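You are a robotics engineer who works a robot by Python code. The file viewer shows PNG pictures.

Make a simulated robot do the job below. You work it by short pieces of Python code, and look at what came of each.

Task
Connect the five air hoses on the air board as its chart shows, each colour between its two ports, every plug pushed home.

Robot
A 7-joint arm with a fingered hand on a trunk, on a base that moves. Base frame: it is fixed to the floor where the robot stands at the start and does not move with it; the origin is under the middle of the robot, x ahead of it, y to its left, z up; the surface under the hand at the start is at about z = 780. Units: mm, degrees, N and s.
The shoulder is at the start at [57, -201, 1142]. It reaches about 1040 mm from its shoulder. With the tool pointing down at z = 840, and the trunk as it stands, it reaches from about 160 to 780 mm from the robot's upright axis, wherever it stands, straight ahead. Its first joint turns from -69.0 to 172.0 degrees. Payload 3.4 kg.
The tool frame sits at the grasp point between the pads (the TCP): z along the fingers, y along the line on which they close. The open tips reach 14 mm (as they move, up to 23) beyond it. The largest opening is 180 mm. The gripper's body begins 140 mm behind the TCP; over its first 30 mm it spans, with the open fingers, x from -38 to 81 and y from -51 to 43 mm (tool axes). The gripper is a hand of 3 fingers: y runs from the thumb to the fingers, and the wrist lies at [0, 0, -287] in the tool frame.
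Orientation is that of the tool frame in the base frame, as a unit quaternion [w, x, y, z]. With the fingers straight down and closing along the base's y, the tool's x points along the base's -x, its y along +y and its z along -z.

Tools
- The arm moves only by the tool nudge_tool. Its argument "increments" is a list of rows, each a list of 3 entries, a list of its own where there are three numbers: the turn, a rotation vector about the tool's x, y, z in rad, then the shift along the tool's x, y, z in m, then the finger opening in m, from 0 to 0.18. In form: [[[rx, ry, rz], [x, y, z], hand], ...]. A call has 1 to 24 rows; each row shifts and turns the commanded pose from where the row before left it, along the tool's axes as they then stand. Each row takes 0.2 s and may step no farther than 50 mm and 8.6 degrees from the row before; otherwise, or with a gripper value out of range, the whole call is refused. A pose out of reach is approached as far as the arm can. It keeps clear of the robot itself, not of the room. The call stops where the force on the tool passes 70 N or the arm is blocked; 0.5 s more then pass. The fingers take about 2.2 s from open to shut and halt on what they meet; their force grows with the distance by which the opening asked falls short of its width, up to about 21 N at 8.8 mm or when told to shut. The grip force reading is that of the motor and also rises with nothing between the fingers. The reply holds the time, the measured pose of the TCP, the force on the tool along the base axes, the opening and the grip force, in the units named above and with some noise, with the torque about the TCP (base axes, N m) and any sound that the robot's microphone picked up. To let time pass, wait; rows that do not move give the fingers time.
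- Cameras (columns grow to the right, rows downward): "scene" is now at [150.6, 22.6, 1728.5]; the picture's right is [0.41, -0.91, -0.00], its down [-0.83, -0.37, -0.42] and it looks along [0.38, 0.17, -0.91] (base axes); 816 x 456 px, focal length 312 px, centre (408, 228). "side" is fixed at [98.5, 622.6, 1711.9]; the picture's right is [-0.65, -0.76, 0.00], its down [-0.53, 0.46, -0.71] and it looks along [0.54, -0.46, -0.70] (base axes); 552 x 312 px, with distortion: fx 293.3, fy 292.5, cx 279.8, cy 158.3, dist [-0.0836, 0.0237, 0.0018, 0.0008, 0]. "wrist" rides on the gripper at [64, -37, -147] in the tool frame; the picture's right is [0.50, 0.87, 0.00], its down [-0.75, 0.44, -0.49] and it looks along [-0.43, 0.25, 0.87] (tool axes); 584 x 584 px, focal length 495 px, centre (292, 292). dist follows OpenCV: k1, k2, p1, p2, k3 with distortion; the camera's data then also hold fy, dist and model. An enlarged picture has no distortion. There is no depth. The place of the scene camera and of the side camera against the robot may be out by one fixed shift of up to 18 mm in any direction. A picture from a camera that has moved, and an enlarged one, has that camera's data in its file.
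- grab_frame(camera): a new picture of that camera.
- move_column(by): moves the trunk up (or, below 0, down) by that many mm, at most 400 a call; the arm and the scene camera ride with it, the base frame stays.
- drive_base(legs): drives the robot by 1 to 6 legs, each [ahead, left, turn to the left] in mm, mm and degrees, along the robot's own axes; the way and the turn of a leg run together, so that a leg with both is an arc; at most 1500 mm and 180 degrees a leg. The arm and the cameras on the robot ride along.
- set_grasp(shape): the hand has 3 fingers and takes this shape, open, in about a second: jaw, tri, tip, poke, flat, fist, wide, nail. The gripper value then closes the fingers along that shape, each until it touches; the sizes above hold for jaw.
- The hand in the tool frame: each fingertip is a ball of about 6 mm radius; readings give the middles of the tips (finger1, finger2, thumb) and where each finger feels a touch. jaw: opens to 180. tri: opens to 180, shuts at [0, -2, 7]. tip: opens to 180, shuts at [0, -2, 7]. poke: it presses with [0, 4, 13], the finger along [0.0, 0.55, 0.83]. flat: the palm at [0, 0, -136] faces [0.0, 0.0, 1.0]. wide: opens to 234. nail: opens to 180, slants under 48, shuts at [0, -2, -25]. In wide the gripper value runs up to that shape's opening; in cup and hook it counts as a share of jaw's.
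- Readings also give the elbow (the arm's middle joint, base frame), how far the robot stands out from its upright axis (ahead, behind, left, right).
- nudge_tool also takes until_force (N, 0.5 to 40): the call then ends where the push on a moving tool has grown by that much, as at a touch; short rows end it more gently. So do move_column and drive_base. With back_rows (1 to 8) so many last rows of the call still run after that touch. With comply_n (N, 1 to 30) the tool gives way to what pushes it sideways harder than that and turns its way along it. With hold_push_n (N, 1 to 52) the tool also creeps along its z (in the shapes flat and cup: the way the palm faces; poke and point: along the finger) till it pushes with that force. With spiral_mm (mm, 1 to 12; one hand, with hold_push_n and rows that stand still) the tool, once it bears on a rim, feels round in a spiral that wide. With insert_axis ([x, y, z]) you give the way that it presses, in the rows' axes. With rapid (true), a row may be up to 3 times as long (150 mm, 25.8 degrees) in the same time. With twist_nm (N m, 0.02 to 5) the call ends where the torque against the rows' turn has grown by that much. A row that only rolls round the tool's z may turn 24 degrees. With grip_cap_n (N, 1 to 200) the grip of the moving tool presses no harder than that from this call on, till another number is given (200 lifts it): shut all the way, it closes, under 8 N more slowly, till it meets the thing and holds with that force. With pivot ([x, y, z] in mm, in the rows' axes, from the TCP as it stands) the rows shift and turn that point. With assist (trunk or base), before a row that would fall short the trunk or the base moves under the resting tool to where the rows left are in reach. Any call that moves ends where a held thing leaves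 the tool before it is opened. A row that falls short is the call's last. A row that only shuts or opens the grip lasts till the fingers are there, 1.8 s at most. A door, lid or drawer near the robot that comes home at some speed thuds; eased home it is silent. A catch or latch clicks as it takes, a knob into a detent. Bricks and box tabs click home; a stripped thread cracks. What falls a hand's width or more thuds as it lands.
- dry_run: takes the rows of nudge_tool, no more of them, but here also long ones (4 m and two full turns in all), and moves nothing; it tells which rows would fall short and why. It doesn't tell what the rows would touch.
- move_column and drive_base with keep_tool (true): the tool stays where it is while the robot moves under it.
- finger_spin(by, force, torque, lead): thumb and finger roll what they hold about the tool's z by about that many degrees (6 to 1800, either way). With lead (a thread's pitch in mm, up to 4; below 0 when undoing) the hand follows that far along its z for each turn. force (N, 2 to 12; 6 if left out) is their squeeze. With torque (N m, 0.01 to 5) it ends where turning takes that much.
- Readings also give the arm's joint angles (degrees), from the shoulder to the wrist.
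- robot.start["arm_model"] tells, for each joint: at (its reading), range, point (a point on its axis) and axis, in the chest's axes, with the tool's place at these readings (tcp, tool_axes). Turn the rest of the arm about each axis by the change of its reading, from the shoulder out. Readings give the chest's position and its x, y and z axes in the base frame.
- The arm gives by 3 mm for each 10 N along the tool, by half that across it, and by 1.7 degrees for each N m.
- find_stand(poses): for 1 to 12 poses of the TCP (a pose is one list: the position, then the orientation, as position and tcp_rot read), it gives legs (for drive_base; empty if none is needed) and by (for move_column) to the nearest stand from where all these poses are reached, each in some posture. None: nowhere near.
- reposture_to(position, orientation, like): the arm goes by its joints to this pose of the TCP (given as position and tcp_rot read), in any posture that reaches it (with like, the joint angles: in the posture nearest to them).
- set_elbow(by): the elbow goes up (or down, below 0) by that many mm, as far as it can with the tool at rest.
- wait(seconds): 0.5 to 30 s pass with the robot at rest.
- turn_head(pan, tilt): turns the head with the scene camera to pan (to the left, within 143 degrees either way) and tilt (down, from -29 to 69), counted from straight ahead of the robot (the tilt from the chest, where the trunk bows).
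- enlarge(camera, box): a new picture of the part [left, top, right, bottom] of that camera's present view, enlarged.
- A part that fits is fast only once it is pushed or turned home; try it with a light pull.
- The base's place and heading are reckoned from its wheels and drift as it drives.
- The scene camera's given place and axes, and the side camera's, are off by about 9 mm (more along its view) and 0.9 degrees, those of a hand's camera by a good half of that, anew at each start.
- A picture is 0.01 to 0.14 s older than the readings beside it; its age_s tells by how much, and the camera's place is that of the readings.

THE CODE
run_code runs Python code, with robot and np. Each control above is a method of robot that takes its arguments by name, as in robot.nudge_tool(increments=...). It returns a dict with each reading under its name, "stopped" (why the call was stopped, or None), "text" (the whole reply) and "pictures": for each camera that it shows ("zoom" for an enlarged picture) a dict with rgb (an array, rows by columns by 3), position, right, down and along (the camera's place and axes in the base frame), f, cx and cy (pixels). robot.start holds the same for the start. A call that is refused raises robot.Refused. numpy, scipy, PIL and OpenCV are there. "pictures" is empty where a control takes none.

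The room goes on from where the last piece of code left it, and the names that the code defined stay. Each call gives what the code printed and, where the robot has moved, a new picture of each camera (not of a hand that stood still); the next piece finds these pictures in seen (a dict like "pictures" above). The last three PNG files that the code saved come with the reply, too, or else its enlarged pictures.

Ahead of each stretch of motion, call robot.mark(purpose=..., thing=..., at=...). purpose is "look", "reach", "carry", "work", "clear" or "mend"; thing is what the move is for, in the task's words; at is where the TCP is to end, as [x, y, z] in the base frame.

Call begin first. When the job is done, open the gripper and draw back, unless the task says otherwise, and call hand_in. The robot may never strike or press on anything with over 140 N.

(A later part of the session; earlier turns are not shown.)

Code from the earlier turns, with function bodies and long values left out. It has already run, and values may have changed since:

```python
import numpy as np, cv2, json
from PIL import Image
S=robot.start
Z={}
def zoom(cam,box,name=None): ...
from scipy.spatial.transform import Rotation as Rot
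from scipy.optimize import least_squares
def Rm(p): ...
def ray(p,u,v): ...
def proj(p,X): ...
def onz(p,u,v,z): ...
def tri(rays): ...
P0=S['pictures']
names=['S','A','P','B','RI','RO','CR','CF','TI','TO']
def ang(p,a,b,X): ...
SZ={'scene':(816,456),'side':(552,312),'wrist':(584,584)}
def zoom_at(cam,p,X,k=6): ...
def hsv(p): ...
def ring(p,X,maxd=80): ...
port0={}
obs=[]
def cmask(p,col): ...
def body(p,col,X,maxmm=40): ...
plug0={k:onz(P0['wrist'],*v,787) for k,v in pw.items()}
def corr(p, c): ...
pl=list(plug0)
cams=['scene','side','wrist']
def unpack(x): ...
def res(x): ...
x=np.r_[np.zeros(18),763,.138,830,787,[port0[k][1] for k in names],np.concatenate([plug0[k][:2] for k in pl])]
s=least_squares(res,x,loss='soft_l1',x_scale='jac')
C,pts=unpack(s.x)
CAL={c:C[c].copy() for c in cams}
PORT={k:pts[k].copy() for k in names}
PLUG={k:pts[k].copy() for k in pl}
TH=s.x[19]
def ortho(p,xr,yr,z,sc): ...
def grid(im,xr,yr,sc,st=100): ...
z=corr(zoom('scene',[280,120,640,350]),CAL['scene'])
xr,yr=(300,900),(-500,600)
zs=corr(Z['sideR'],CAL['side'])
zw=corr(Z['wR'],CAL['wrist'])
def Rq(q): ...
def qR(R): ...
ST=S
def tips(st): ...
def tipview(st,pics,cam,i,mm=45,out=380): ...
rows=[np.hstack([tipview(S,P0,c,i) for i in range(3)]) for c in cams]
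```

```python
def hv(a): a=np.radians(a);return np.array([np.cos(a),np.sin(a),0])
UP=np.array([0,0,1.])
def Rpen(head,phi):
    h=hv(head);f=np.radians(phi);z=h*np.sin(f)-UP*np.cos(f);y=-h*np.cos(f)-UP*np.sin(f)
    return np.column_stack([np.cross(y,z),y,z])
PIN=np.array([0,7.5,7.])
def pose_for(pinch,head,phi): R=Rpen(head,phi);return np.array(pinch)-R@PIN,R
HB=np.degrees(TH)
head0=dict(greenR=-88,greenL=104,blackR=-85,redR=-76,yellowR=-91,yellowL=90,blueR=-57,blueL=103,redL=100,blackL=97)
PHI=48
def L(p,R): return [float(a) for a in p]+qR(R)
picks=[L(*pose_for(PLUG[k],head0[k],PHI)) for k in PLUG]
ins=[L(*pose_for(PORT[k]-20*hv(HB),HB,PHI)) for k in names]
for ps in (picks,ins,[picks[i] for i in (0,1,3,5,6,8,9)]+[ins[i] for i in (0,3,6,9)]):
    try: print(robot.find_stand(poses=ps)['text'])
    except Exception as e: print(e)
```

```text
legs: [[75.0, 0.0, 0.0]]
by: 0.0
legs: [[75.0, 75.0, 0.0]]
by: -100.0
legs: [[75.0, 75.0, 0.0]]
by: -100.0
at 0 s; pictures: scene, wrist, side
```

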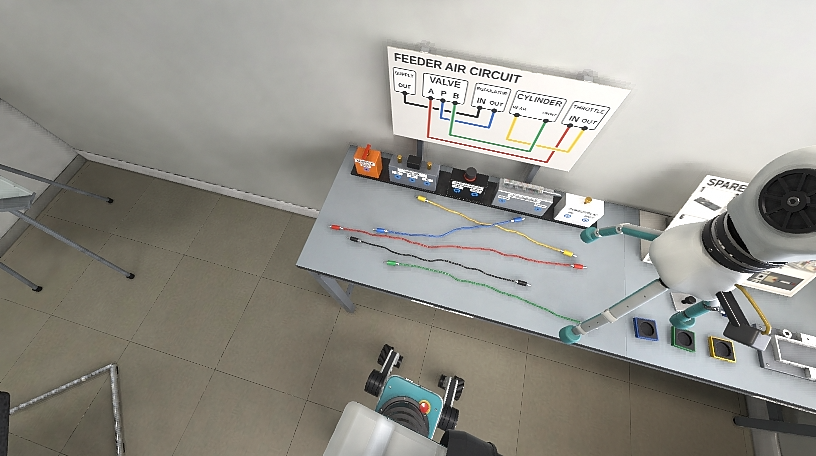

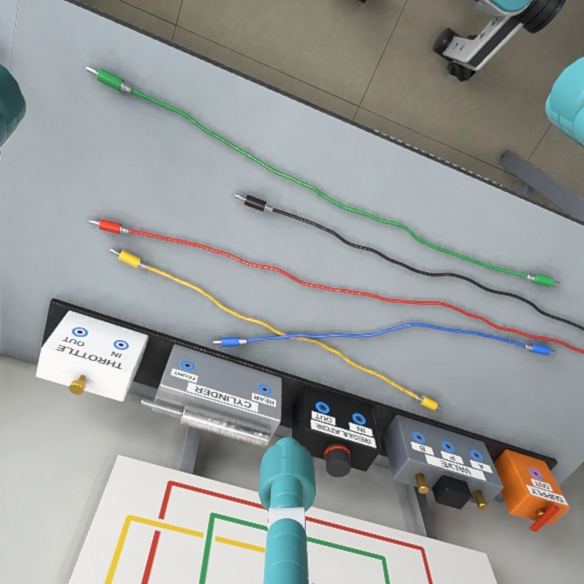

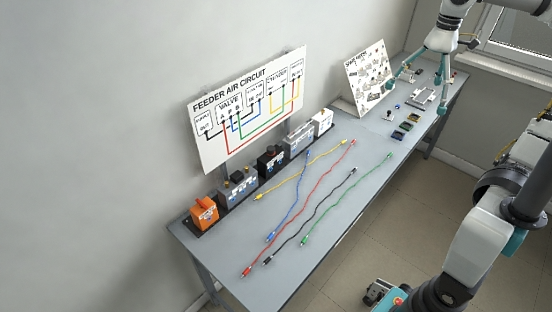

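```python
AM=S['arm_model'];q0=np.array(AM['at']);AP=np.array(AM['point']);AX=np.array(AM['axis']);AX/=np.linalg.norm(AX,axis=1)[:,None];RG=np.array(AM['range'])
T0=np.array(AM['tcp']);R0=np.array(AM['tool_axes']).T
def fk(q,ch):
    R=np.eye(3);t=np.zeros(3);js=[]
    for i in range(7):
        js.append(R@AP[i]+t)
        Ri=Rot.from_rotvec(AX[i]*np.radians(q[i]-q0[i])).as_matrix();t=t+R@(AP[i]-Ri@AP[i]);R=R@Ri
    cp,cR=ch
    return cp+cR@(R@T0+t),cR@R@R0,np.array(js)@cR.T+cp
def chest(st): return np.array(st['chest position']),np.array(st['chest axes']).T
print(fk(q0,chest(S)))
mid=RG.mean(1);half=(RG[:,1]-RG[:,0])/2
def ik(p,R,ch,qi,w=1.):
    def f(q):
        a,b,_=fk(q,ch);return np.r_[a-p,Rot.from_matrix(b@R.T).as_rotvec()*300,w*((q-mid)/half)**2]
    s=least_squares(f,np.clip(qi,RG[:,0]+.1,RG[:,1]-.1),bounds=(RG[:,0],RG[:,1]),max_nfev=60)
    return s.x,np.linalg.norm(s.fun[:6])
allp=[(k,*pose_for(PLUG[k],head0[k],PHI)) for k in PLUG]+[(k,*pose_for(PORT[k]-20*hv(HB),HB,PHI)) for k in ('S','P','RO','CF','TO')]
for dx,dy,dz in [(60,150,0),(60,260,0)]:
    cp,cR=chest(S);ch=(cp+[dx,dy,dz],cR);print(dx,dy,dz)
    for k,p,R in allp:
        q,e=ik(p,R,ch,np.array([40,70,0,90,0,40,head0.get(k,HB)*-1+20]));print(' ',k,q.round(),round(e,1),fk(q,ch)[2][3].round(),fk(q,ch)[2][5].round())
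```

```text
(array([ 391.1, -202.8, 1239. ]), array([[-1.,  0.,  0.],
       [ 0.,  1., -0.],
       [-0., -0., -1.]]), array([[  57.7, -126.5, 1141.2],
       [  57.6, -201.5, 1141.3],
       [  59.9, -264.2, 1238.1],
       [  94.6, -399.2, 1470.9],
       [ 201.8, -365.8, 1507.4],
       [ 390.4, -202.1, 1526.2],
       [ 390.5, -202.2, 1471.2]]))
60 150 0
  greenR [ -47.  127.   20.  114. -117.   85.  147.] 0.0 [ 328. -354. 1257.] [ 480. -172.  990.]
  greenL [ 58.  48. -73. 114. -81.  55. -54.] 0.0 [ 341. -318.  974.] [485.   8. 990.]
  blackR [ -66.  147.   48.  109. -105.   98.  159.] 6.8 [ 445. -241. 1218.] [512.  31. 996.]
  redR [ -59.  140.   34.   93. -114.   79.  133.] 0.0 [ 410. -283. 1241.] [ 603. -118.  990.]
  yellowR [ -66.  147.   42.   77. -103.   86.  134.] 12.2 [ 445. -243. 1216.] [ 678.  -81. 1000.]
  yellowL [ 70.  33. -75.  74. -69.  57. -66.] 0.0 [ 424. -235.  995.] [688.   4. 990.]
  blueR [ -66.  147.   54.   97. -120.   81.  125.] 48.8 [ 445. -239. 1221.] [ 596.   18. 1024.]
  blueL [ 68.  33. -78.  96. -77.  54. -55.] 0.0 [ 416. -234.  979.] [569.  88. 990.]
  redL [ 71.  16. -85.  94. -91.  46. -33.] 0.0 [ 461. -125.  980.] [510. 228. 990.]
  blackL [ 67.  28. -81. 106. -95.  48. -29.] 0.0 [ 429. -203.  970.] [484. 149. 990.]
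  S [  96.  -12.  -99.   80. -138.   80.   92.] 0.0 [ 488.   57. 1131.] [ 467.  401. 1030.]
  P [  88.   15.  -89.  103. -147.   83.   83.] 0.1 [ 493. -120. 1080.] [ 490.  236. 1030.]
  RO [  73.   47.  -71.  115. -146.   72.   61.] 0.0 [ 382. -310. 1032.] [ 519.   22. 1030.]
  CF [  51.   66.  -45.  105. -128.   52.   30.] 0.0 [ 257. -394. 1030.] [ 547. -185. 1030.]
  TO [  44.   72.  -39.   86. -103.   40.   -1.] 0.0 [ 220. -412. 1047.] [ 568. -334. 1030.]
60 260 0
  greenR [ -36.  115.    9.  106. -124.   78.  132.] 0.0 [ 255. -287. 1244.] [ 480. -172.  990.]
  greenL [ 49.  63. -63. 115. -71.  60. -71.] 0.0 [ 262. -271. 1001.] [485.   8. 990.]
  blackR [ -56.  140.   32.  110. -109.   88.  153.] 0.0 [ 402. -178. 1252.] [514.  37. 990.]
  redR [ -55.  132.   26.   88. -116.   69.  124.] 0.0 [ 369. -216. 1242.] [ 603. -118.  990.]
  yellowR [ -64.  144.   31.   70. -101.   76.  126.] 0.0 [ 429. -156. 1220.] [689. -73. 990.]
  yellowL [ 68.  43. -71.  75. -63.  63. -76.] 0.0 [ 384. -183. 1002.] [688.   4. 990.]
  blueR [ -65.  147.   44.   90. -120.   76.  124.] 0.0 [ 443. -132. 1224.] [623.  70. 990.]
  blueL [ 63.  47. -73. 100. -71.  59. -66.] 0.0 [ 359. -200.  987.] [569.  88. 990.]
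  redL [ 67.  32. -80. 104. -88.  50. -40.] 0.0 [ 417. -116.  971.] [510. 228. 990.]
  blackL [ 60.  44. -74. 113. -88.  51. -42.] 0.0 [ 363. -186.  970.] [484. 149. 990.]
  S [  89.    6.  -91.  100. -146.   86.   88.] 0.0 [ 500.   48. 1089.] [ 467.  401. 1030.]
  P [  87.   32.  -88.  114. -146.   79.   79.] 0.0 [ 456. -118. 1082.] [ 490.  236. 1030.]
  RO [  55.   59.  -50.  115. -139.   64.   44.] 0.0 [ 295. -258. 1009.] [ 519.   22. 1030.]
  CF [  43.   74.  -39.   94. -111.   41.   10.] 0.0 [ 212. -305. 1053.] [ 547. -185. 1030.]
  TO [ 43.  73. -38.  70. -81.  39. -28.] 0.0 [ 213. -305. 1051.] [ 568. -334. 1030.]
at 0 s; pictures: none, as the robot has not moved
```

```python
sc=corr(P0['scene'],CAL['scene'])
for n,uv,z in [('foot',(350,309),20),('wheelL',(388,348),80),('wheelR',(456,379),80),('legtop',(320,275),700),('tabL',(296,265),780),('tabR',(816,412),780)]: print(n,onz(sc,*uv,z))
zoom('scene',[280,240,560,456]);
def ikm(p,R,ch,qi):
    def f(q):
        a,b,_=fk(q,ch);return np.r_[a-p,Rot.from_matrix(b@R.T).as_rotvec()*300,2*((q-mid)/half)**6]
    s=least_squares(f,np.clip(qi,RG[:,0]+.1,RG[:,1]-.1),bounds=(RG[:,0],RG[:,1]),max_nfev=30)
    return s.x,np.linalg.norm(s.fun[:6])
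sub=[a for a in allp if a[0] in('blackR','yellowR','blueR','redL','S','TO','greenL')]
import time;t0=time.time()
for dx,dy,dz,hd in [(80,300,0,0),(80,300,100,0),(80,380,50,0),(20,300,100,0),(120,300,100,0),(100,300,50,-15),(60,200,100,15)]:
    cp,cR=chest(S);Rz=Rot.from_euler('z',hd,degrees=True).as_matrix();ch=(Rz@cp+[dx,dy,dz],Rz@cR);out=[]
    for k,p,R in sub:
        qi=np.array([-40,125,20,100,-115,80,130]) if k.endswith('R') else np.array([60,45,-70,100,-90,55,-40 if k in head0 else 40])
        q,e=ikm(p,R,ch,qi);m=np.minimum(q-RG[:,0],RG[:,1]-q);out.append(f'{k}:{m.min():.0f}(j{m.argmin()+1}) e{e:.0f}')
    print(dx,dy,dz,hd,out)
print(time.time()-t0)
```

```text
foot [333.1 462.1  20. ]
wheelL [233.9 185.3  80. ]
wheelR [ 237.9 -168.2   80. ]
legtop [323.6 437.5 700. ]
tabL [308.9 492.7 780. ]
tabR [ 503.6 -962.8  780. ]
80 300 0 0 ['greenL:27(j4) e0', 'blackR:12(j1) e0', 'yellowR:4(j1) e0', 'blueR:4(j1) e0', 'redL:34(j4) e0', 'S:28(j5) e0', 'TO:65(j4) e0']
80 300 100 0 ['greenL:36(j4) e0', 'blackR:0(j1) e0', 'yellowR:0(j1) e27', 'blueR:0(j1) e29', 'redL:43(j4) e0', 'S:15(j5) e0', 'TO:59(j4) e0']
80 380 50 0 ['greenL:35(j4) e0', 'blackR:11(j1) e0', 'yellowR:0(j1) e0', 'blueR:2(j1) e0', 'redL:34(j4) e0', 'S:17(j5) e0', 'TO:44(j4) e0']
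20 300 100 0 ['greenL:46(j4) e0', 'blackR:0(j1) e6', 'yellowR:0(j1) e56', 'blueR:0(j1) e51', 'redL:53(j4) e0', 'S:18(j5) e0', 'TO:43(j4) e0']
120 300 100 0 ['greenL:30(j4) e0', 'blackR:0(j1) e0', 'yellowR:0(j1) e10', 'blueR:0(j1) e18', 'redL:36(j4) e0', 'S:18(j5) e0', 'TO:68(j2) e0']
100 300 50 -15 ['greenL:36(j4) e0', 'blackR:0(j1) e15', 'yellowR:0(j2) e58', 'blueR:0(j1) e69', 'redL:44(j4) e0', 'S:15(j2) e0', 'TO:56(j4) e0']
60 200 100 15 ['greenL:30(j4) e0', 'blackR:0(j1) e0', 'yellowR:0(j1) e0', 'blueR:0(j1) e7', 'redL:44(j4) e0', 'S:19(j5) e0', 'TO:14(j3) e0']
6.402195453643799
at 0 s; pictures: 088_zoom.png
```

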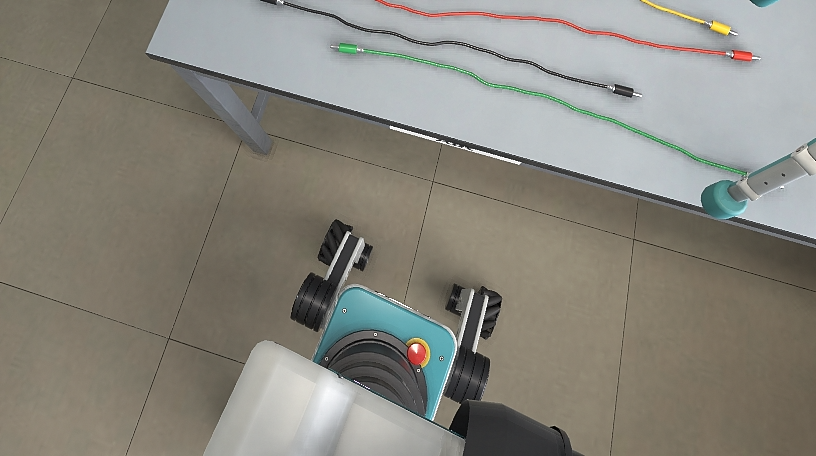

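```python
for dx,dy,dz,hd in [(50,260,0,8),(50,260,-60,8),(50,260,-120,8),(60,200,-80,8),(50,260,0,18),(50,260,-60,18),(60,180,-60,18),(30,320,-60,8)]:
    cp,cR=chest(S);Rz=Rot.from_euler('z',hd,degrees=True).as_matrix();ch=(Rz@cp+[dx,dy,dz],Rz@cR);out=[]
    for k,p,R in sub:
        qi=np.array([-40,125,20,100,-115,80,130]) if k.endswith('R') else np.array([60,45,-70,100,-90,55,-40 if k in head0 else 40])
        q,e=ikm(p,R,ch,qi);m=np.minimum(q-RG[:,0],RG[:,1]-q);out.append(f'{k}:{m.min():.0f}(j{m.argmin()+1}) e{e:.0f} z{fk(q,ch)[2][3][2]:.0f}')
    print(dx,dy,dz,hd,out)
```

```text
50 260 0 8 ['greenL:26(j4) e0 z1043', 'blackR:15(j1) e0 z1252', 'yellowR:8(j1) e0 z1231', 'blueR:6(j1) e0 z1236', 'redL:36(j4) e0 z973', 'S:25(j5) e0 z1153', 'TO:58(j2) e0 z1122']
50 260 -60 8 ['greenL:22(j4) e0 z1002', 'blackR:19(j2) e0 z1227', 'yellowR:15(j1) e0 z1198', 'blueR:11(j2) e0 z1202', 'redL:33(j4) e0 z939', 'S:30(j5) e0 z1118', 'TO:56(j2) e0 z1081']
50 260 -120 8 ['greenL:21(j4) e0 z933', 'blackR:18(j2) e0 z1206', 'yellowR:16(j2) e0 z1161', 'blueR:14(j2) e0 z1164', 'redL:31(j4) e0 z904', 'S:26(j6) e0 z1075', 'TO:55(j2) e0 z1030']
60 200 -80 8 ['greenL:20(j4) e0 z923', 'blackR:13(j2) e0 z1214', 'yellowR:13(j2) e0 z1187', 'blueR:8(j2) e0 z1182', 'redL:36(j4) e0 z935', 'S:27(j2) e0 z1139', 'TO:54(j2) e0 z1074']
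50 260 0 18 ['greenL:20(j4) e0 z1126', 'blackR:18(j7) e0 z1240', 'yellowR:19(j1) e0 z1244', 'blueR:16(j1) e0 z1254', 'redL:30(j4) e0 z976', 'S:28(j5) e0 z1182', 'TO:43(j2) e0 z1192']
50 260 -60 18 ['greenL:16(j4) e0 z1111', 'blackR:22(j7) e0 z1236', 'yellowR:25(j2) e0 z1209', 'blueR:21(j2) e0 z1216', 'redL:26(j4) e0 z956', 'S:32(j6) e0 z1160', 'TO:39(j2) e0 z1148']
60 180 -60 18 ['greenL:15(j4) e0 z953', 'blackR:11(j7) e0 z1232', 'yellowR:21(j2) e0 z1215', 'blueR:14(j2) e0 z1212', 'redL:32(j4) e0 z938', 'S:30(j6) e0 z1151', 'TO:38(j2) e0 z1153']
30 320 -60 8 ['greenL:27(j4) e0 z1026', 'blackR:23(j2) e0 z1226', 'yellowR:13(j1) e0 z1189', 'blueR:14(j2) e0 z1205', 'redL:33(j4) e0 z939', 'S:33(j5) e0 z1152', 'TO:57(j4) e0 z1050']
at 0 s; pictures: none, as the robot has not moved
```

```python
LOG=[]
def upd(r,show=True):
    global ST
    ST=r;LOG.append({k:v for k,v in r.items() if k!='pictures'})
    if show: print(r['text'])
    return r
robot.mark(purpose='reach',thing='yellow hose',at=[480,180,1236])
upd(robot.drive_base(legs=[[58,280,15]]));
```

```text
clock: 2.6
position: [453.9, 185.9, 1236.6]
tcp_rot: [0.0, -0.129, 0.992, 0.001]
contact_force: [-0.1, 0.2, 0.3]
wrist_torque: [0.03, 0.03, 0.02]
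grip_width: 179.9
grasp_force: 0.1
shape: jaw
fingertips: [[83.2, 47.3, 7.4], [-82.0, 47.7, 6.7], [0.0, -95.7, 6.6]]
joint angles: [5.8, 147.1, 24.9, 98.7, -30.4, 94.5, 115.7]
elbow: [215.7, -77.6, 1472.4]
trunk travel left (down, up): [-250.0, 292.0]
robot x, y, heading: [22.2, 282.5, 14.9]
stands out: [485.0, 285.0, 252.0, 488.0]
chest position: [62.2, 290.1, 1143.5]
chest axes: [[0.9586, 0.2554, -0.1259], [-0.257, 0.9664, 0.0039], [0.1226, 0.0286, 0.992]]
head pan, tilt: [23.9, 65.2]
at 3 s; pictures: scene, wrist, side
```

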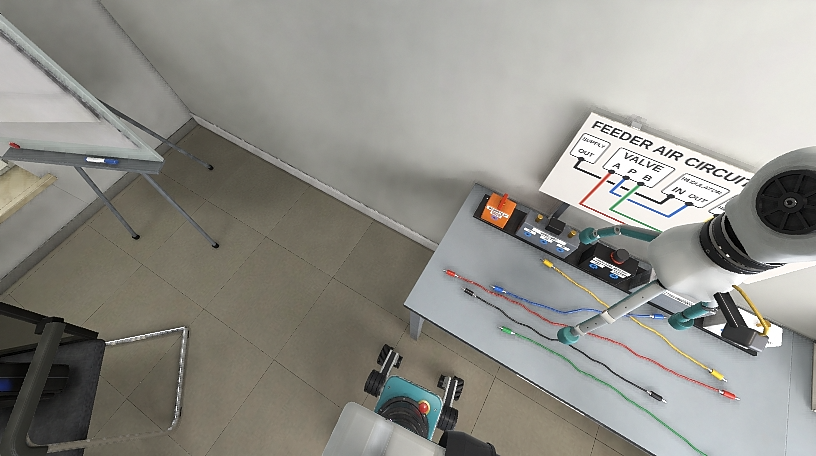

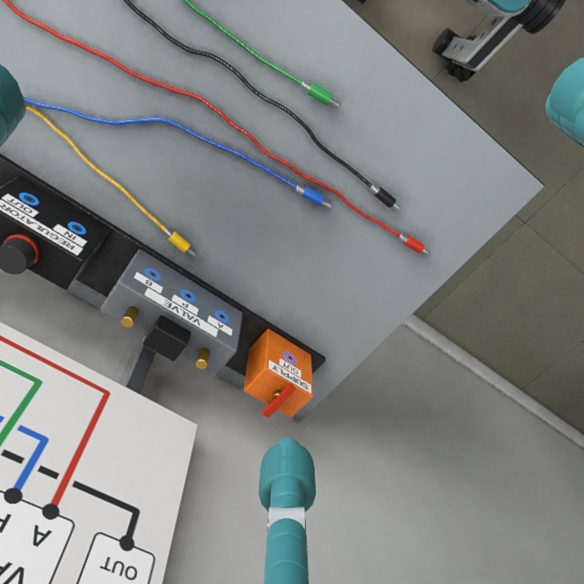

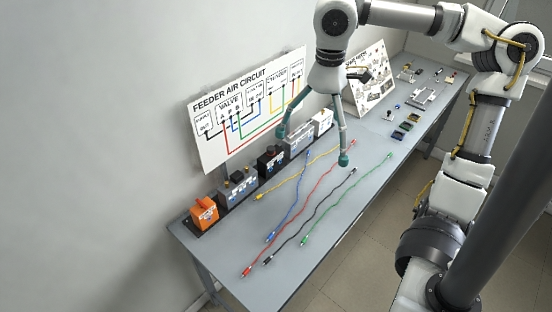

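```python
P1=dict(seen);obs1=[]
def strip(z): return {a:b for a,b in z.items() if a!='rgb'}
def inview(cam,pc,X,m=8):
    u=proj(pc,X);return m<u[0]<SZ[cam][0]-m and m<u[1]<SZ[cam][1]-m
for cam,ks in (('wrist',['S','A','P','B','RI','RO','greenL','blueL','blackL','redL','yellowL']),('scene',['S','A','P','B','RI','RO','greenL','blueL','blackL','redL','yellowL','yellowR','redR','blackR'])):
    pc=corr(P1[cam],CAL[cam])
    for k in ks:
        X=pts[k];z=zoom_at(cam,pc,X);zc=corr(z,CAL[cam])
        if k in names:
            e=ring(zc,X,40)
            if e is None: print(k,'none');continue
            u,v=e[0][0]+.5,e[0][1]+.5
        else:
            m=body(zc,k[:-1],X,20)
            if m is None: print(k,'none');continue
            ys,xs=np.nonzero(m);u,v=xs.mean()+.5,ys.mean()+.5
        print(cam,k,onz(zc,u,v,X[2])-X);obs1.append((k,cam,strip(z),u,v))
x1=s.x.copy()
def drift(X,d): return Rot.from_euler('z',d[2]).as_matrix()@(X-[600,100,0])+[600+d[0],100+d[1],0]
def res1(x):
    r=list(res(x[:-3]));C,pts=unpack(x[:-3])
    for k,cam,z,u,v in obs1: r+=list((proj(corr(z,C[cam]),drift(pts[k],x[-3:]))-[u,v])/(0.5 if k in names else 1.2))
    return np.array(r)
s1=least_squares(res1,np.r_[x1,0,0,0],loss='soft_l1',x_scale='jac');C,pts1=unpack(s1.x[:-3]);d=s1.x[-3:]
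print(np.sqrt(np.mean(s1.fun**2)),d[:2],np.degrees(d[2]),np.degrees(s1.x[19]+d[2]))
for c in cams:print(c,np.round(np.degrees(C[c][:3]),2).tolist(),C[c][3:])
for k in pts1:print(k,drift(pts1[k],d))
```

```text
wrist S [ 3.9 -2.2  0. ]
wrist A [ 3.5 -2.2  0. ]
wrist P [ 3.3 -2.2  0. ]
wrist B [ 3.1 -2.2  0. ]
wrist RI [ 2.7 -2.3  0. ]
wrist RO [ 2.5 -2.3  0. ]
wrist greenL [ 4.1 -1.1  0. ]
wrist blueL [ 4.3 -1.4  0. ]
wrist blackL [ 5.  -0.3  0. ]
wrist redL [ 4.7 -1.1  0. ]
wrist yellowL [ 3.4 -2.2  0. ]
scene S [ 0.3 -1.1  0. ]
scene A [ 0.1 -0.9  0. ]
scene P [-0.  -0.9  0. ]
scene B [-0.1 -0.8  0. ]
scene RI [-0.4 -0.8  0. ]
scene RO [-0.5 -0.8  0. ]
scene greenL [ 0.6 -0.7  0. ]
scene blueL [ 0.6 -0.6  0. ]
blackL none
scene redL [ 0.8 -0.9  0. ]
scene yellowL [ 0.2 -0.9  0. ]
scene yellowR [-0.8 -0.7 -0. ]
scene redR [-0.4 -0.7  0. ]
scene blackR [0.9 0.8 0. ]
1.5172317337477992 [ 2.9 -2.3] -0.17747062180660286 7.635566586067549
scene [0.14, 0.47, -0.48] [  4.1 -23.9   5.6]
side [0.23, -0.32, 0.06] [-1.   3.8 -2.3]
wrist [0.03, -0.16, 0.03] [-0.2 -0.9 -0.3]
S [701.6 430.  826.6]
A [716.7 317.3 826.6]
P [723.7 265.5 826.6]
B [730.6 213.7 826.6]
RI [744.4 111.  826.6]
RO [752.4  51.2 826.6]
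CR [764.7 -40.3 826.6]
CF [ 780.2 -155.9  826.6]
TI [ 792.7 -249.5  826.6]
TO [ 800.2 -305.2  826.6]
greenR [ 487.7 -387.5  787.1]
greenL [435.8 214.  787.1]
blackR [ 533.5 -177.7  787.1]
redR [ 655.5 -328.1  787.1]
yellowR [ 686.4 -289.3  787.1]
yellowL [690.7 215.4 787.1]
blueR [ 740.6 -112.3  787.1]
blueL [524.3 294.6 787.1]
redL [476.1 437.4 787.1]
blackL [462.1 360.6 787.1]
at 3 s; pictures: 113_zoom.png, 114_zoom.png, 115_zoom.png
```

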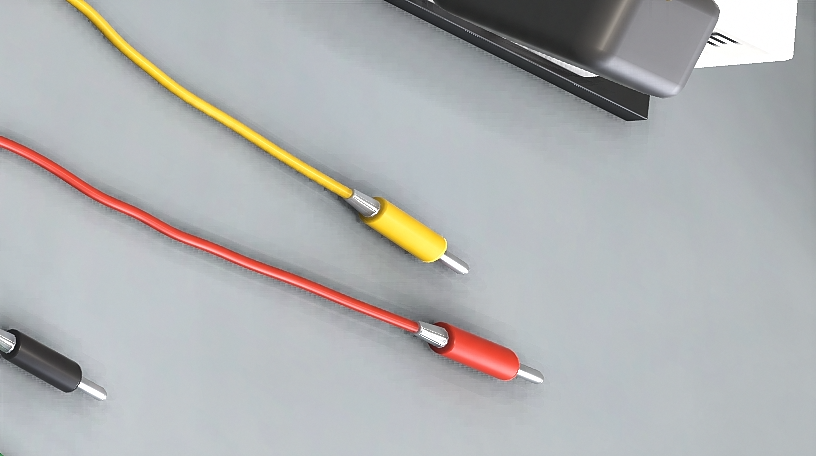

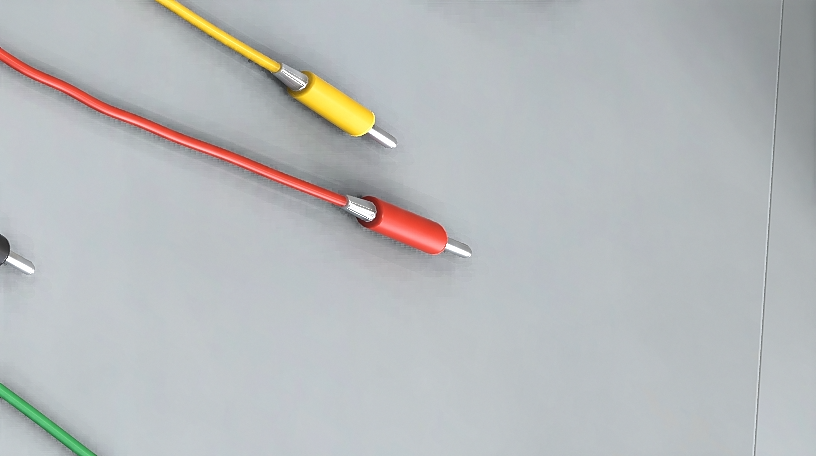

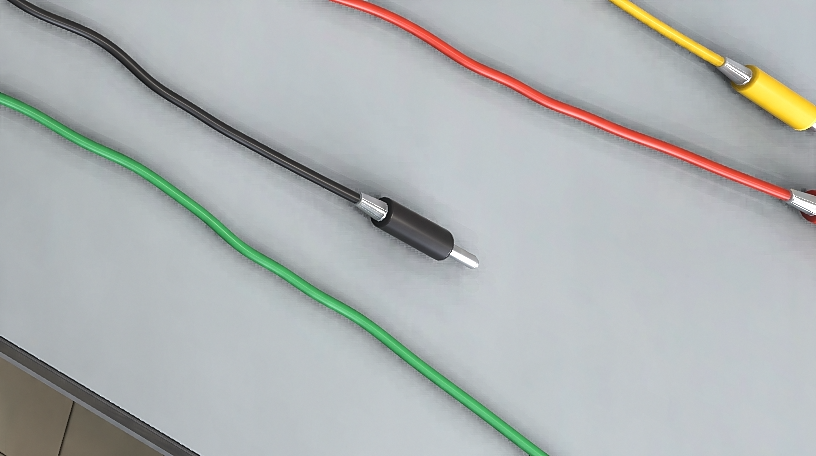

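```python
from scipy.interpolate import CubicSpline, PchipInterpolator
from scipy.spatial.transform import Slerp
PORT={k:drift(pts1[k],d) for k in names};PLUG={k:drift(pts1[k],d) for k in pl};HB=np.degrees(s1.x[19]+d[2]);CAL['wrist']=C['wrist'].copy()
W={**PORT,**PLUG}
for cam,ob in (('scene',obs1),('side',obs)):
    f=lambda c:np.r_[np.concatenate([proj(corr(z,c),W[k])-[u,v] for k,cm,z,u,v in ob if cm==cam]),c[:3]/.02,c[3:]/15]
    t=least_squares(f,CAL[cam],loss='soft_l1');CAL[cam]=t.x;print(cam,np.sqrt(np.mean(t.fun**2)))
def cur(): return np.array(ST['position']),Rq(ST['tcp_rot'])
def rows_from(poses,p=None,R=None):
    if p is None:p,R=cur()
    rows=[]
    for pn,Rn,w in poses:
        rows.append([[float(a) for a in Rot.from_matrix(R.T@Rn).as_rotvec()],[float(a) for a in R.T@(pn-p)/1000],float(w)/1000]);p,R=pn,Rn
    return rows
def path(wps,w0,vmax=42,amax=7.5,nmin=2,start=None):
    # smooth eased path through waypoints (pos,R,opening)
    p,R=cur() if start is None else start
    Ps=np.array([p]+[w[0] for w in wps]);Rs=Rot.from_matrix([R]+[w[1] for w in wps]);Ws=[w0]+[w[2] for w in wps]
    seg=np.maximum(np.linalg.norm(np.diff(Ps,axis=0),axis=1)/vmax,np.degrees((Rs[:-1].inv()*Rs[1:]).magnitude())/amax)+1e-3
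    t=np.r_[0,np.cumsum(seg)];sp=PchipInterpolator(t,Ps) if len(t)>2 else (lambda u:Ps[0]+(Ps[1]-Ps[0])*u/t[-1]);sl=Slerp(t,Rs)
    for n in range(max(nmin,int(np.ceil(t[-1]))),200):
        v=np.minimum(1,np.minimum(np.arange(1,n+1),np.arange(n,0,-1))/2.5);u=np.minimum(np.cumsum(v)/v.sum()*t[-1],t[-1])
        poses=[(sp(a),sl(a).as_matrix(),np.interp(a,t,Ws)) for a in u];rows=rows_from(poses,p,R)
        if max(np.linalg.norm(r[1]) for r in rows)<=min(.0495,vmax*1.15/1000) and max(np.linalg.norm(r[0]) for r in rows)<np.radians(min(8.5,amax*1.13)):return rows
def run(rows,show=True,**kw):
    for i in range(0,len(rows),24):
        r=upd(robot.nudge_tool(increments=rows[i:i+24],**kw),False)
        if r['stopped']:break
    if show:print(r['text'])
    return r
def dry(rows): print(len(rows),robot.dry_run(increments=rows[:24])['text'])
pin=PLUG['yellowR']-7*hv(-91);pg,Rg=pose_for(pin,-91,PHI)
pre=pg+55*UP-20*hv(-91)
rows=path([(pre+[-40,110,90],Rpen(-88,38),60),(pre,Rg,28)],180,vmax=46)
dry(rows)
print(ikm(pg,Rg,chest(ST),np.array([-40,125,20,100,-115,80,130])))
```

```text
scene 0.7496261544730576
side 0.7720788690856043
15 every row is in reach
fingertips at the last pose, as now bent (base frame): [[604.0, -234.0, 814.0], [770.0, -237.0, 815.0], [685.0, -332.0, 922.0]]
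(array([-54.8, 129.9,  13.7,  70. , -97.3,  69.9, 124.1]), np.float64(0.02276253581748616))
at 3 s; pictures: scene, wrist, side
```

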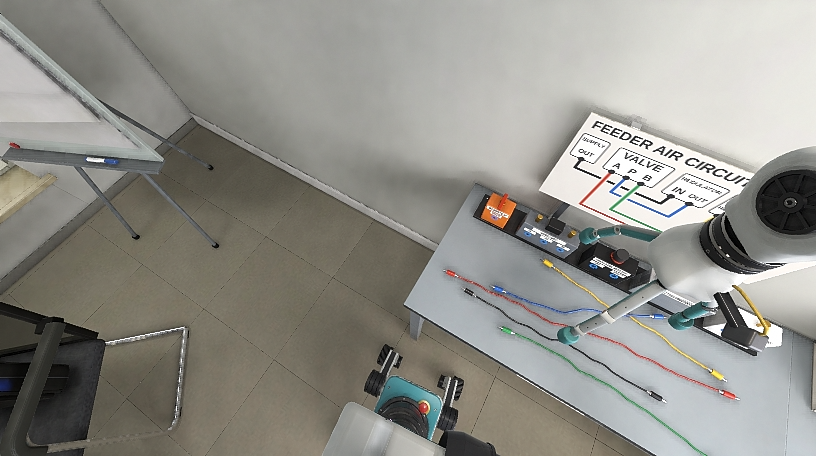

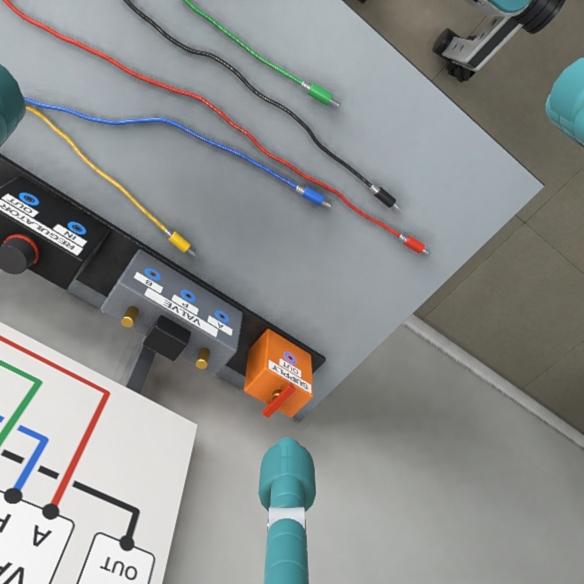

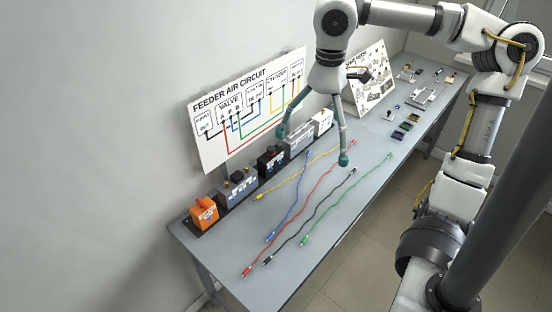

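```python
robot.mark(purpose='reach',thing='yellow hose plug',at=[float(a) for a in pg])
run(rows);print(pre,np.degrees(Rot.from_matrix(Rg.T@cur()[1]).as_rotvec()))
```

```text
clock: 6.4
position: [687.9, -264.5, 853.5]
tcp_rot: [-0.005, 0.008, 0.914, -0.407]
contact_force: [-0.6, -0.2, -0.5]
wrist_torque: [0.0, -0.01, 0.0]
grip_width: 28.0
grasp_force: 0.1
shape: jaw
fingertips: [[17.2, 9.4, 6.0], [-18.1, 10.0, 7.0], [0.5, -19.7, 7.0]]
joint angles: [-44.5, 134.3, 6.4, 75.4, -92.3, 71.8, 123.6]
elbow: [421.8, -99.9, 1285.1]
joints allow a turn about the tool's z of: [50.0, -290.0]
trunk travel left (down, up): [-250.0, 292.0]
robot x, y, heading: [21.6, 282.5, 15.0]
stands out: [643.0, 285.0, 251.0, 728.0]
chest position: [62.7, 288.0, 1144.1]
chest axes: [[0.9584, 0.2556, -0.1269], [-0.257, 0.9664, 0.006], [0.1242, 0.0269, 0.9919]]
head pan, tilt: [23.9, 65.2]
[ 686.9 -262.1  852.4] [ 0.   0.2 -0.1]
at 6 s; pictures: scene, wrist, side
```

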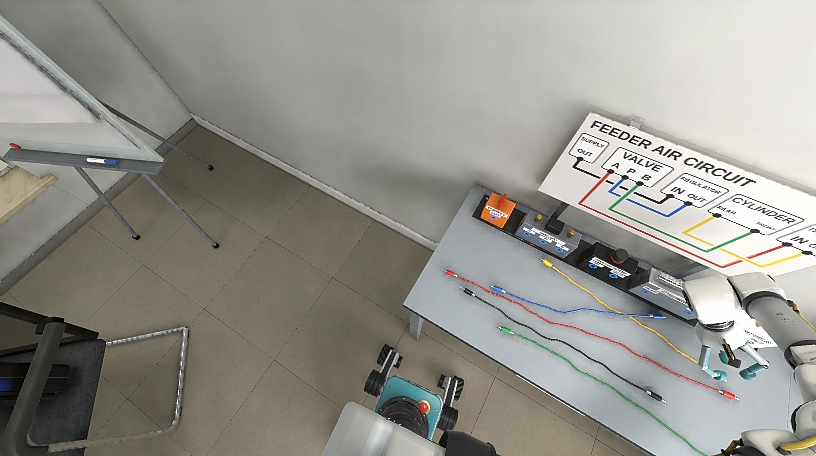

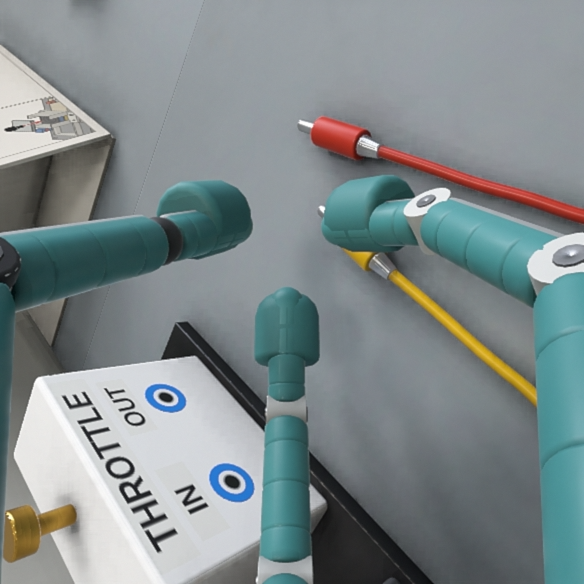

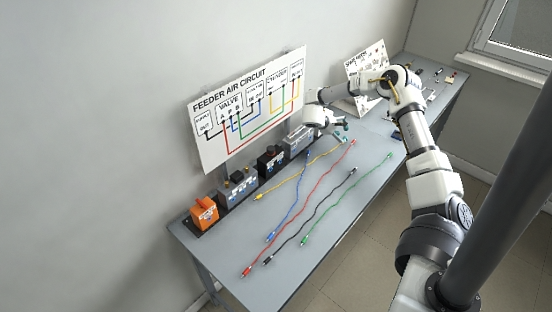

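```python
def tocam(p,st):
    # camera expressed in the tool frame
    P,R=np.array(st['position']),Rq(st['tcp_rot']);q=dict(p)
    q['position']=R.T@(np.array(p['position'])-P)
    for k in('right','down','along'):q[k]=R.T@np.array(p[k])
    return q
pw=corr(seen['wrist'],CAL['wrist']);pt=tocam(pw,ST);print(pt['position'],np.round(pt['along'],4).tolist())
n=np.array([.5,-.866,0])
for uv in [(572,252),(426,200)]:
    o,dv=ray(pt,*uv);X=o+dv*(5-o@n)/(dv@n);print('joint r,z',X@[.866,.5,0],X[2])
def plugpts(c,a):
    # c: body centre, a: unit axis toward the stem tip
    e1=np.cross(a,[0.1,0.2,1.]);e1/=np.linalg.norm(e1);e2=np.cross(a,e1);th=np.linspace(0,2*np.pi,48)
    circ=lambda s,r:c+s*a+r*(np.outer(np.cos(th),e1)+np.outer(np.sin(th),e2))
    return dict(body=np.vstack([circ(13,6.4),circ(12.4,7),circ(-12.4,7),circ(-13,6.4)]),stem=np.vstack([circ(13,3),circ(25.5,3),circ(27,1.6)]),crimp=np.vstack([circ(-13,4.5),circ(-22.5,3.3)]))
def projN(p,X):
    c=(X-p['position'])@Rm(p).T;return np.c_[p['cx']+p['f']*c[:,0]/c[:,2],p['cy']+p['f']*c[:,1]/c[:,2]]
def drawplug(im,p,c,a,col=(255,0,255)):
    for k,X in plugpts(c,a).items():
        h=cv2.convexHull(((projN(p,X)-.5)*16).astype(np.int32));cv2.polylines(im,[h],True,col,1,cv2.LINE_AA,4)
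def drawring(im,p,X,col=(255,0,255),rs=(10,3.4)):
    th=np.linspace(0,2*np.pi,48);t=hv(HB+90)
    for r in rs:cv2.polylines(im,[((projN(p,X+r*(np.outer(np.cos(th),t)+np.outer(np.sin(th),UP)))-.5)*16).astype(np.int32)],True,col,1,cv2.LINE_AA,4)
def drawtips(im,p,st,col=(255,255,0)):
    for X in tips(st):
        u=proj(p,X)-.5;r=6*p['f']/(Rm(p)@(X-p['position']))[2];cv2.circle(im,tuple((u*16).astype(int).tolist()),int(r*16),col,1,cv2.LINE_AA,4)
ims=[]
for box in ([200,100,440,340],[110,330,290,510]):
    z=corr(zoom('wrist',box),CAL['wrist']);im=np.ascontiguousarray(z['rgb']).copy()
    drawplug(im,z,PLUG['yellowR'],hv(-91));drawplug(im,z,PLUG['redR'],hv(-76));drawtips(im,z,ST)
    for k in('TI','TO'):drawring(im,z,PORT[k])
    ims.append(im)
Image.fromarray(np.hstack(ims)).save('a.png')
```

```text
[  66.   -36.4 -147.6] [-0.4261, 0.2469, 0.8703]
joint r,z 64.62925806315765 -63.941890771986266
joint r,z 48.76310582235829 -11.755744671602116
at 6 s; pictures: a.png
```

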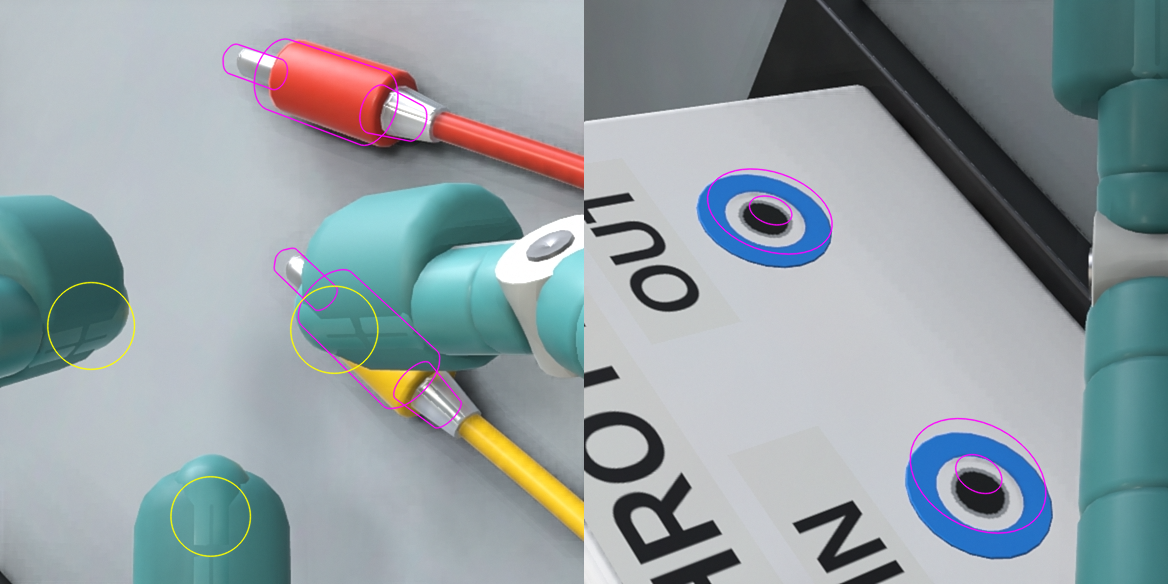

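```python
def fingerplane(pt,ang,sc=4):
    e=hv(ang);rr=np.arange(-10,90,1/sc);zz=np.arange(-110,30,1/sc);Rr,Zz=np.meshgrid(rr,zz)
    X=Rr[...,None]*e+Zz[...,None]*UP;uv=projN(pt,X.reshape(-1,3)).reshape(*Rr.shape,2)-.5
    im=cv2.remap(np.ascontiguousarray(pt['rgb']),uv[...,0].astype(np.float32),uv[...,1].astype(np.float32),cv2.INTER_CUBIC)
    for r in range(0,90,20):cv2.line(im,((r+10)*sc,0),((r+10)*sc,im.shape[0]),(255,255,0),1);cv2.putText(im,str(r),((r+10)*sc,12),0,.4,(255,0,0))
    for z in range(-100,30,20):cv2.line(im,(0,(z+110)*sc),(im.shape[1],(z+110)*sc),(255,255,0),1);cv2.putText(im,str(z),(0,(z+110)*sc),0,.4,(255,0,0))
    return im
Image.fromarray(np.hstack([fingerplane(pt,30),fingerplane(pt,-90)])).save('a.png')
z=zoom('scene',[660,310,796,400]);Image.fromarray(z['rgb']).save('b.png')
z=zoom('side',[285,100,377,152]);Image.fromarray(z['rgb']).save('c.png')
```

```text
at 6 s; pictures: a.png, b.png, c.png
```

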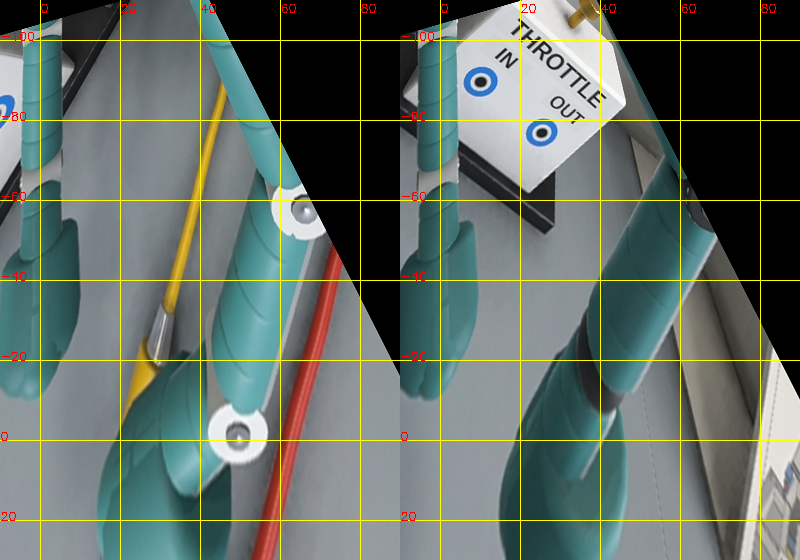

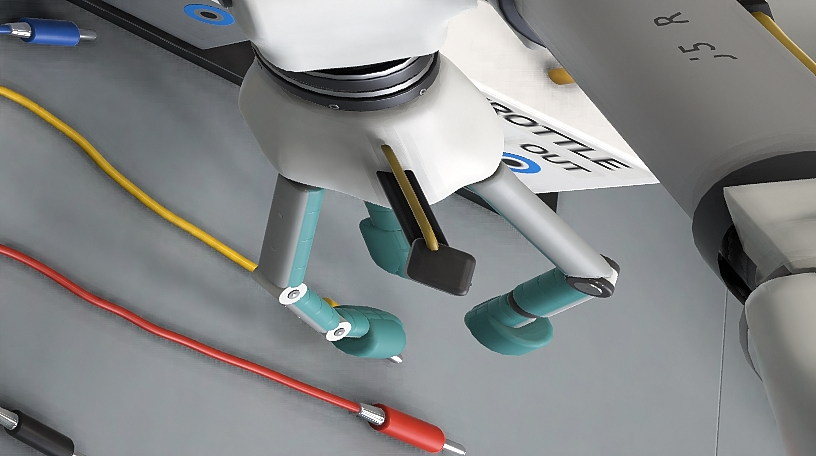

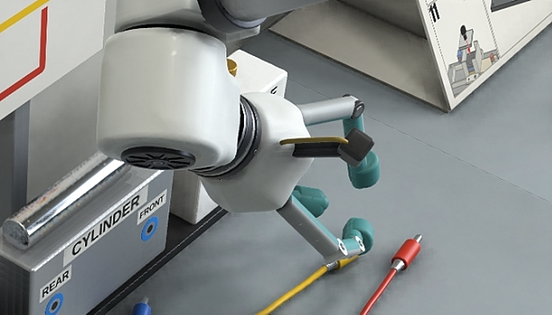

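```python
zs=tocam(corr(zoom('scene',[660,310,796,400]),CAL['scene']),ST)
for a,b in [((339,331),(426,200)),((293,293),(572,252))]:
    X,e=tri([ray(zs,*a),ray(pt,*b)]);print(X,e,'r',X@hv(30),'side',X@hv(-60))
print([proj(zs,t) for t in ST['fingertips']])
Image.fromarray(zoom('side',[320,115,366,150])['rgb']).save('c.png')
```

```text
[ 47.  14. -26.] [0.1, 0.1] r 47.722158426631815 side 11.382418240113203
[ 59.2  20.3 -74.2] [0.3, 0.3] r 61.424340907454784 side 12.02270345114612
[array([382.4, 317.6]), array([402.5, 259.1]), array([475., 317.])]
at 6 s; pictures: c.png
```

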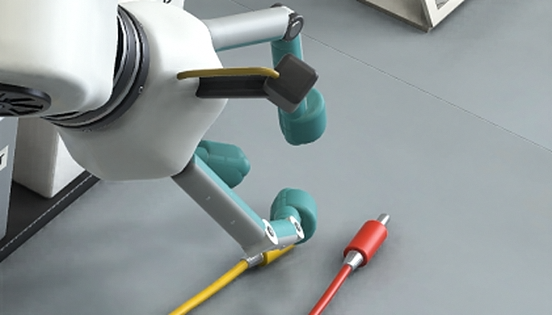

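```python
z=corr(zoom('wrist',[200,100,440,340]),CAL['wrist'])
for k,(a,b) in dict(yellow=((290,262),(466,423)),red=((238,60),(434,124))).items():
    A,B=onz(z,*a,787),onz(z,*b,787);ax=(A-B)/np.linalg.norm(A-B);print(k,A,B,np.linalg.norm(A-B),np.degrees(np.arctan2(ax[1],ax[0])),B+22.5*ax)
WOBS=[]
def ringobs(ks,pic=None,show=True):
    pic=pic or seen['wrist'];pc=corr(pic,CAL['wrist']);out={}
    for k in ks:
        X=PORT[k]
        if (Rm(pc)@(X-pc['position']))[2]<30 or not inview('wrist',pc,X,25):continue
        z=zoom_at('wrist',pc,X,4);zc=corr(z,CAL['wrist']);h=hsv(z)
        m=((h[...,0]>98)&(h[...,0]<114)&(h[...,1]>110)&(h[...,2]>90)).astype(np.uint8)
        cs,_=cv2.findContours(m,cv2.RETR_EXTERNAL,cv2.CHAIN_APPROX_NONE);u=proj(zc,X);sc_=zc['f']/np.linalg.norm(X-zc['position'])
        cs=[c[:,0]+.5 for c in cs if len(c)>60 and np.linalg.norm(c[:,0].mean(0)-u)<12*sc_]
        if not cs:continue
        c=max(cs,key=len);n=hv(HB);t=hv(HB+90);Rc=Rm(zc)
        D=np.c_[(c[:,0]-zc['cx'])/zc['f'],(c[:,1]-zc['cy'])/zc['f'],np.ones(len(c))]@Rc
        Y=zc['position']+D*(((X-zc['position'])@n)/(D@n))[:,None]-X;a,b=Y@t,Y[:,2]
        f=least_squares(lambda v:np.hypot(a-v[0],b-v[1])-v[2],[0,0,10],loss='cauchy',f_scale=.15)
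        inl=np.mean(np.abs(f.fun)<.3);Xm=X+f.x[0]*t+f.x[1]*UP;uv=proj(zc,Xm)
        out[k]=dict(k=k,z=strip(z),uv=uv,r=f.x[2],X=Xm,inl=inl,D=np.linalg.norm(Xm-zc['position']),t=ST['clock'])
        if show:print(k,'left,up,radius',np.round(f.x,2).tolist(),'inl %.2f'%inl,'D %.0f'%out[k]['D'])
        if inl>.6:WOBS.append(out[k])
    return out
ringobs(names);
```

```text
yellow [ 685.7 -313.9  787. ] [ 685.7 -262.8  787. ] 51.11128356633998 -90.08472533878118 [ 685.7 -285.3  787. ]
red [ 661.3 -351.8  787. ] [ 648.2 -302.8  787. ] 50.73419457225776 -75.07788365926899 [ 654.  -324.5  787. ]
TI left,up,radius [2.79, 2.06, 10.66] inl 1.00 D 236
TO left,up,radius [1.69, 2.09, 10.65] inl 1.00 D 264
at 6 s; pictures: 126_zoom.png, 127_zoom.png, 128_zoom.png
```

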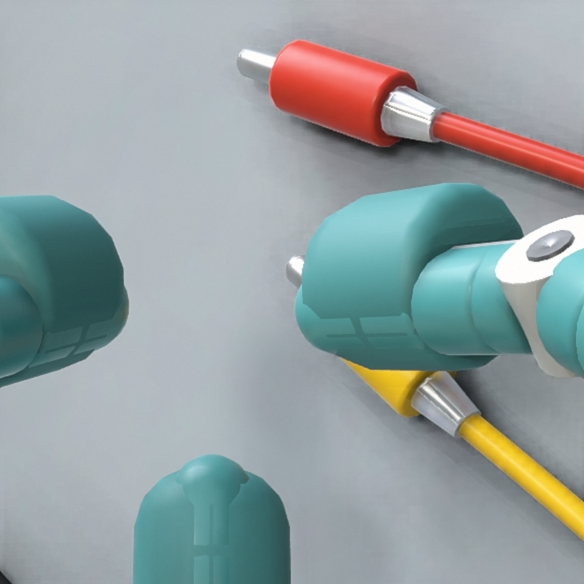

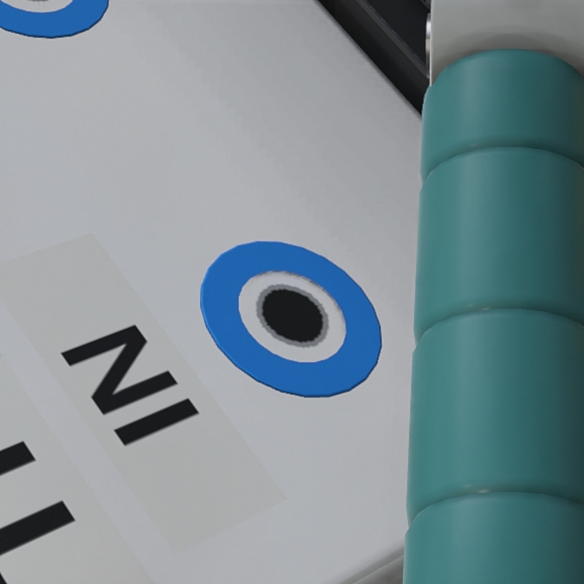

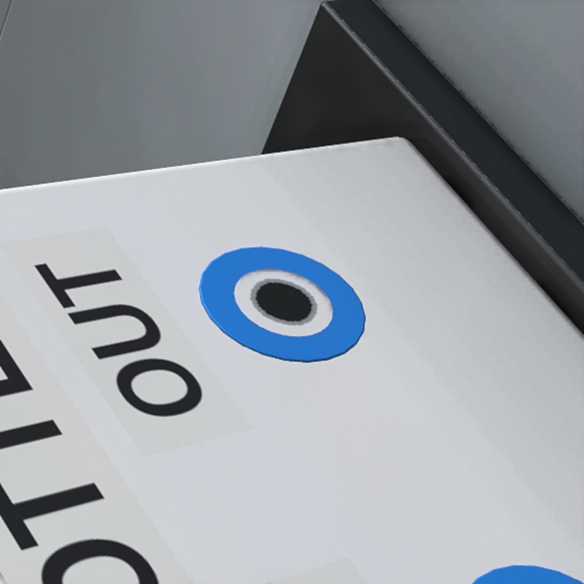

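```python
pg,Rg=pose_for(np.array([685.3,-278.8,786.]),-90,PHI)
p,R=cur()
rows=rows_from([(p+(pg+28*UP-p)*.45,Rg,32),(pg+28*UP,Rg,32),(pg+21*UP,Rg,32),(pg+14*UP,Rg,32),(pg+10*UP,Rg,32),(pg+6*UP,Rg,32),(pg+3*UP,Rg,32),(pg,Rg,32)])
run(rows,until_force=2.5);print(pg,tips(ST))
z=corr(zoom('wrist',[180,140,420,380]),CAL['wrist']);im=np.ascontiguousarray(z['rgb']).copy()
drawplug(im,z,np.array([685.7,-285.3,787]),hv(-90));drawtips(im,z,ST);Image.fromarray(np.hstack([z['rgb'],im])).save('a.png')
Image.fromarray(zoom('side',[315,120,365,155])['rgb']).save('c.png')
Image.fromarray(zoom('scene',[680,340,760,400])['rgb']).save('b.png')
```

```text
clock: 9.8
position: [684.9, -276.7, 799.6]
tcp_rot: [0.001, 0.002, 0.914, -0.405]
contact_force: [-0.6, -0.2, 1.1]
wrist_torque: [-0.05, 0.01, 0.02]
grip_width: 31.7
grasp_force: 0.1
shape: jaw
fingertips: [[19.3, 11.3, 6.5], [-19.3, 11.3, 6.9], [-0.3, -22.0, 6.5]]
touch: [[17.7, 14.7, 15.3], [-18.0, 13.9, 15.1], -]
joint angles: [-51.3, 133.5, 6.9, 73.3, -93.8, 66.5, 126.2]
elbow: [436.2, -103.3, 1254.3]
joints allow a turn about the tool's z of: [40.0, -290.0]
trunk travel left (down, up): [-250.0, 292.0]
robot x, y, heading: [21.6, 282.5, 15.0]
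stands out: [637.0, 285.0, 251.0, 742.0]
chest position: [62.3, 288.5, 1144.1]
chest axes: [[0.9585, 0.2555, -0.1267], [-0.2569, 0.9664, 0.0054], [0.1238, 0.0274, 0.9919]]
head pan, tilt: [23.9, 65.2]
stopped in row 8: the force on the tool changed by as much as was asked; the commanded pose now lies on the row's line, as far along as the tool got
[ 685.3 -278.6  796.3] [[ 665.7 -273.9  786.8]
 [ 704.3 -274.3  786.7]
 [ 685.1 -296.3  811.5]]
at 10 s; pictures: scene, wrist, side, a.png, c.png, b.png
```

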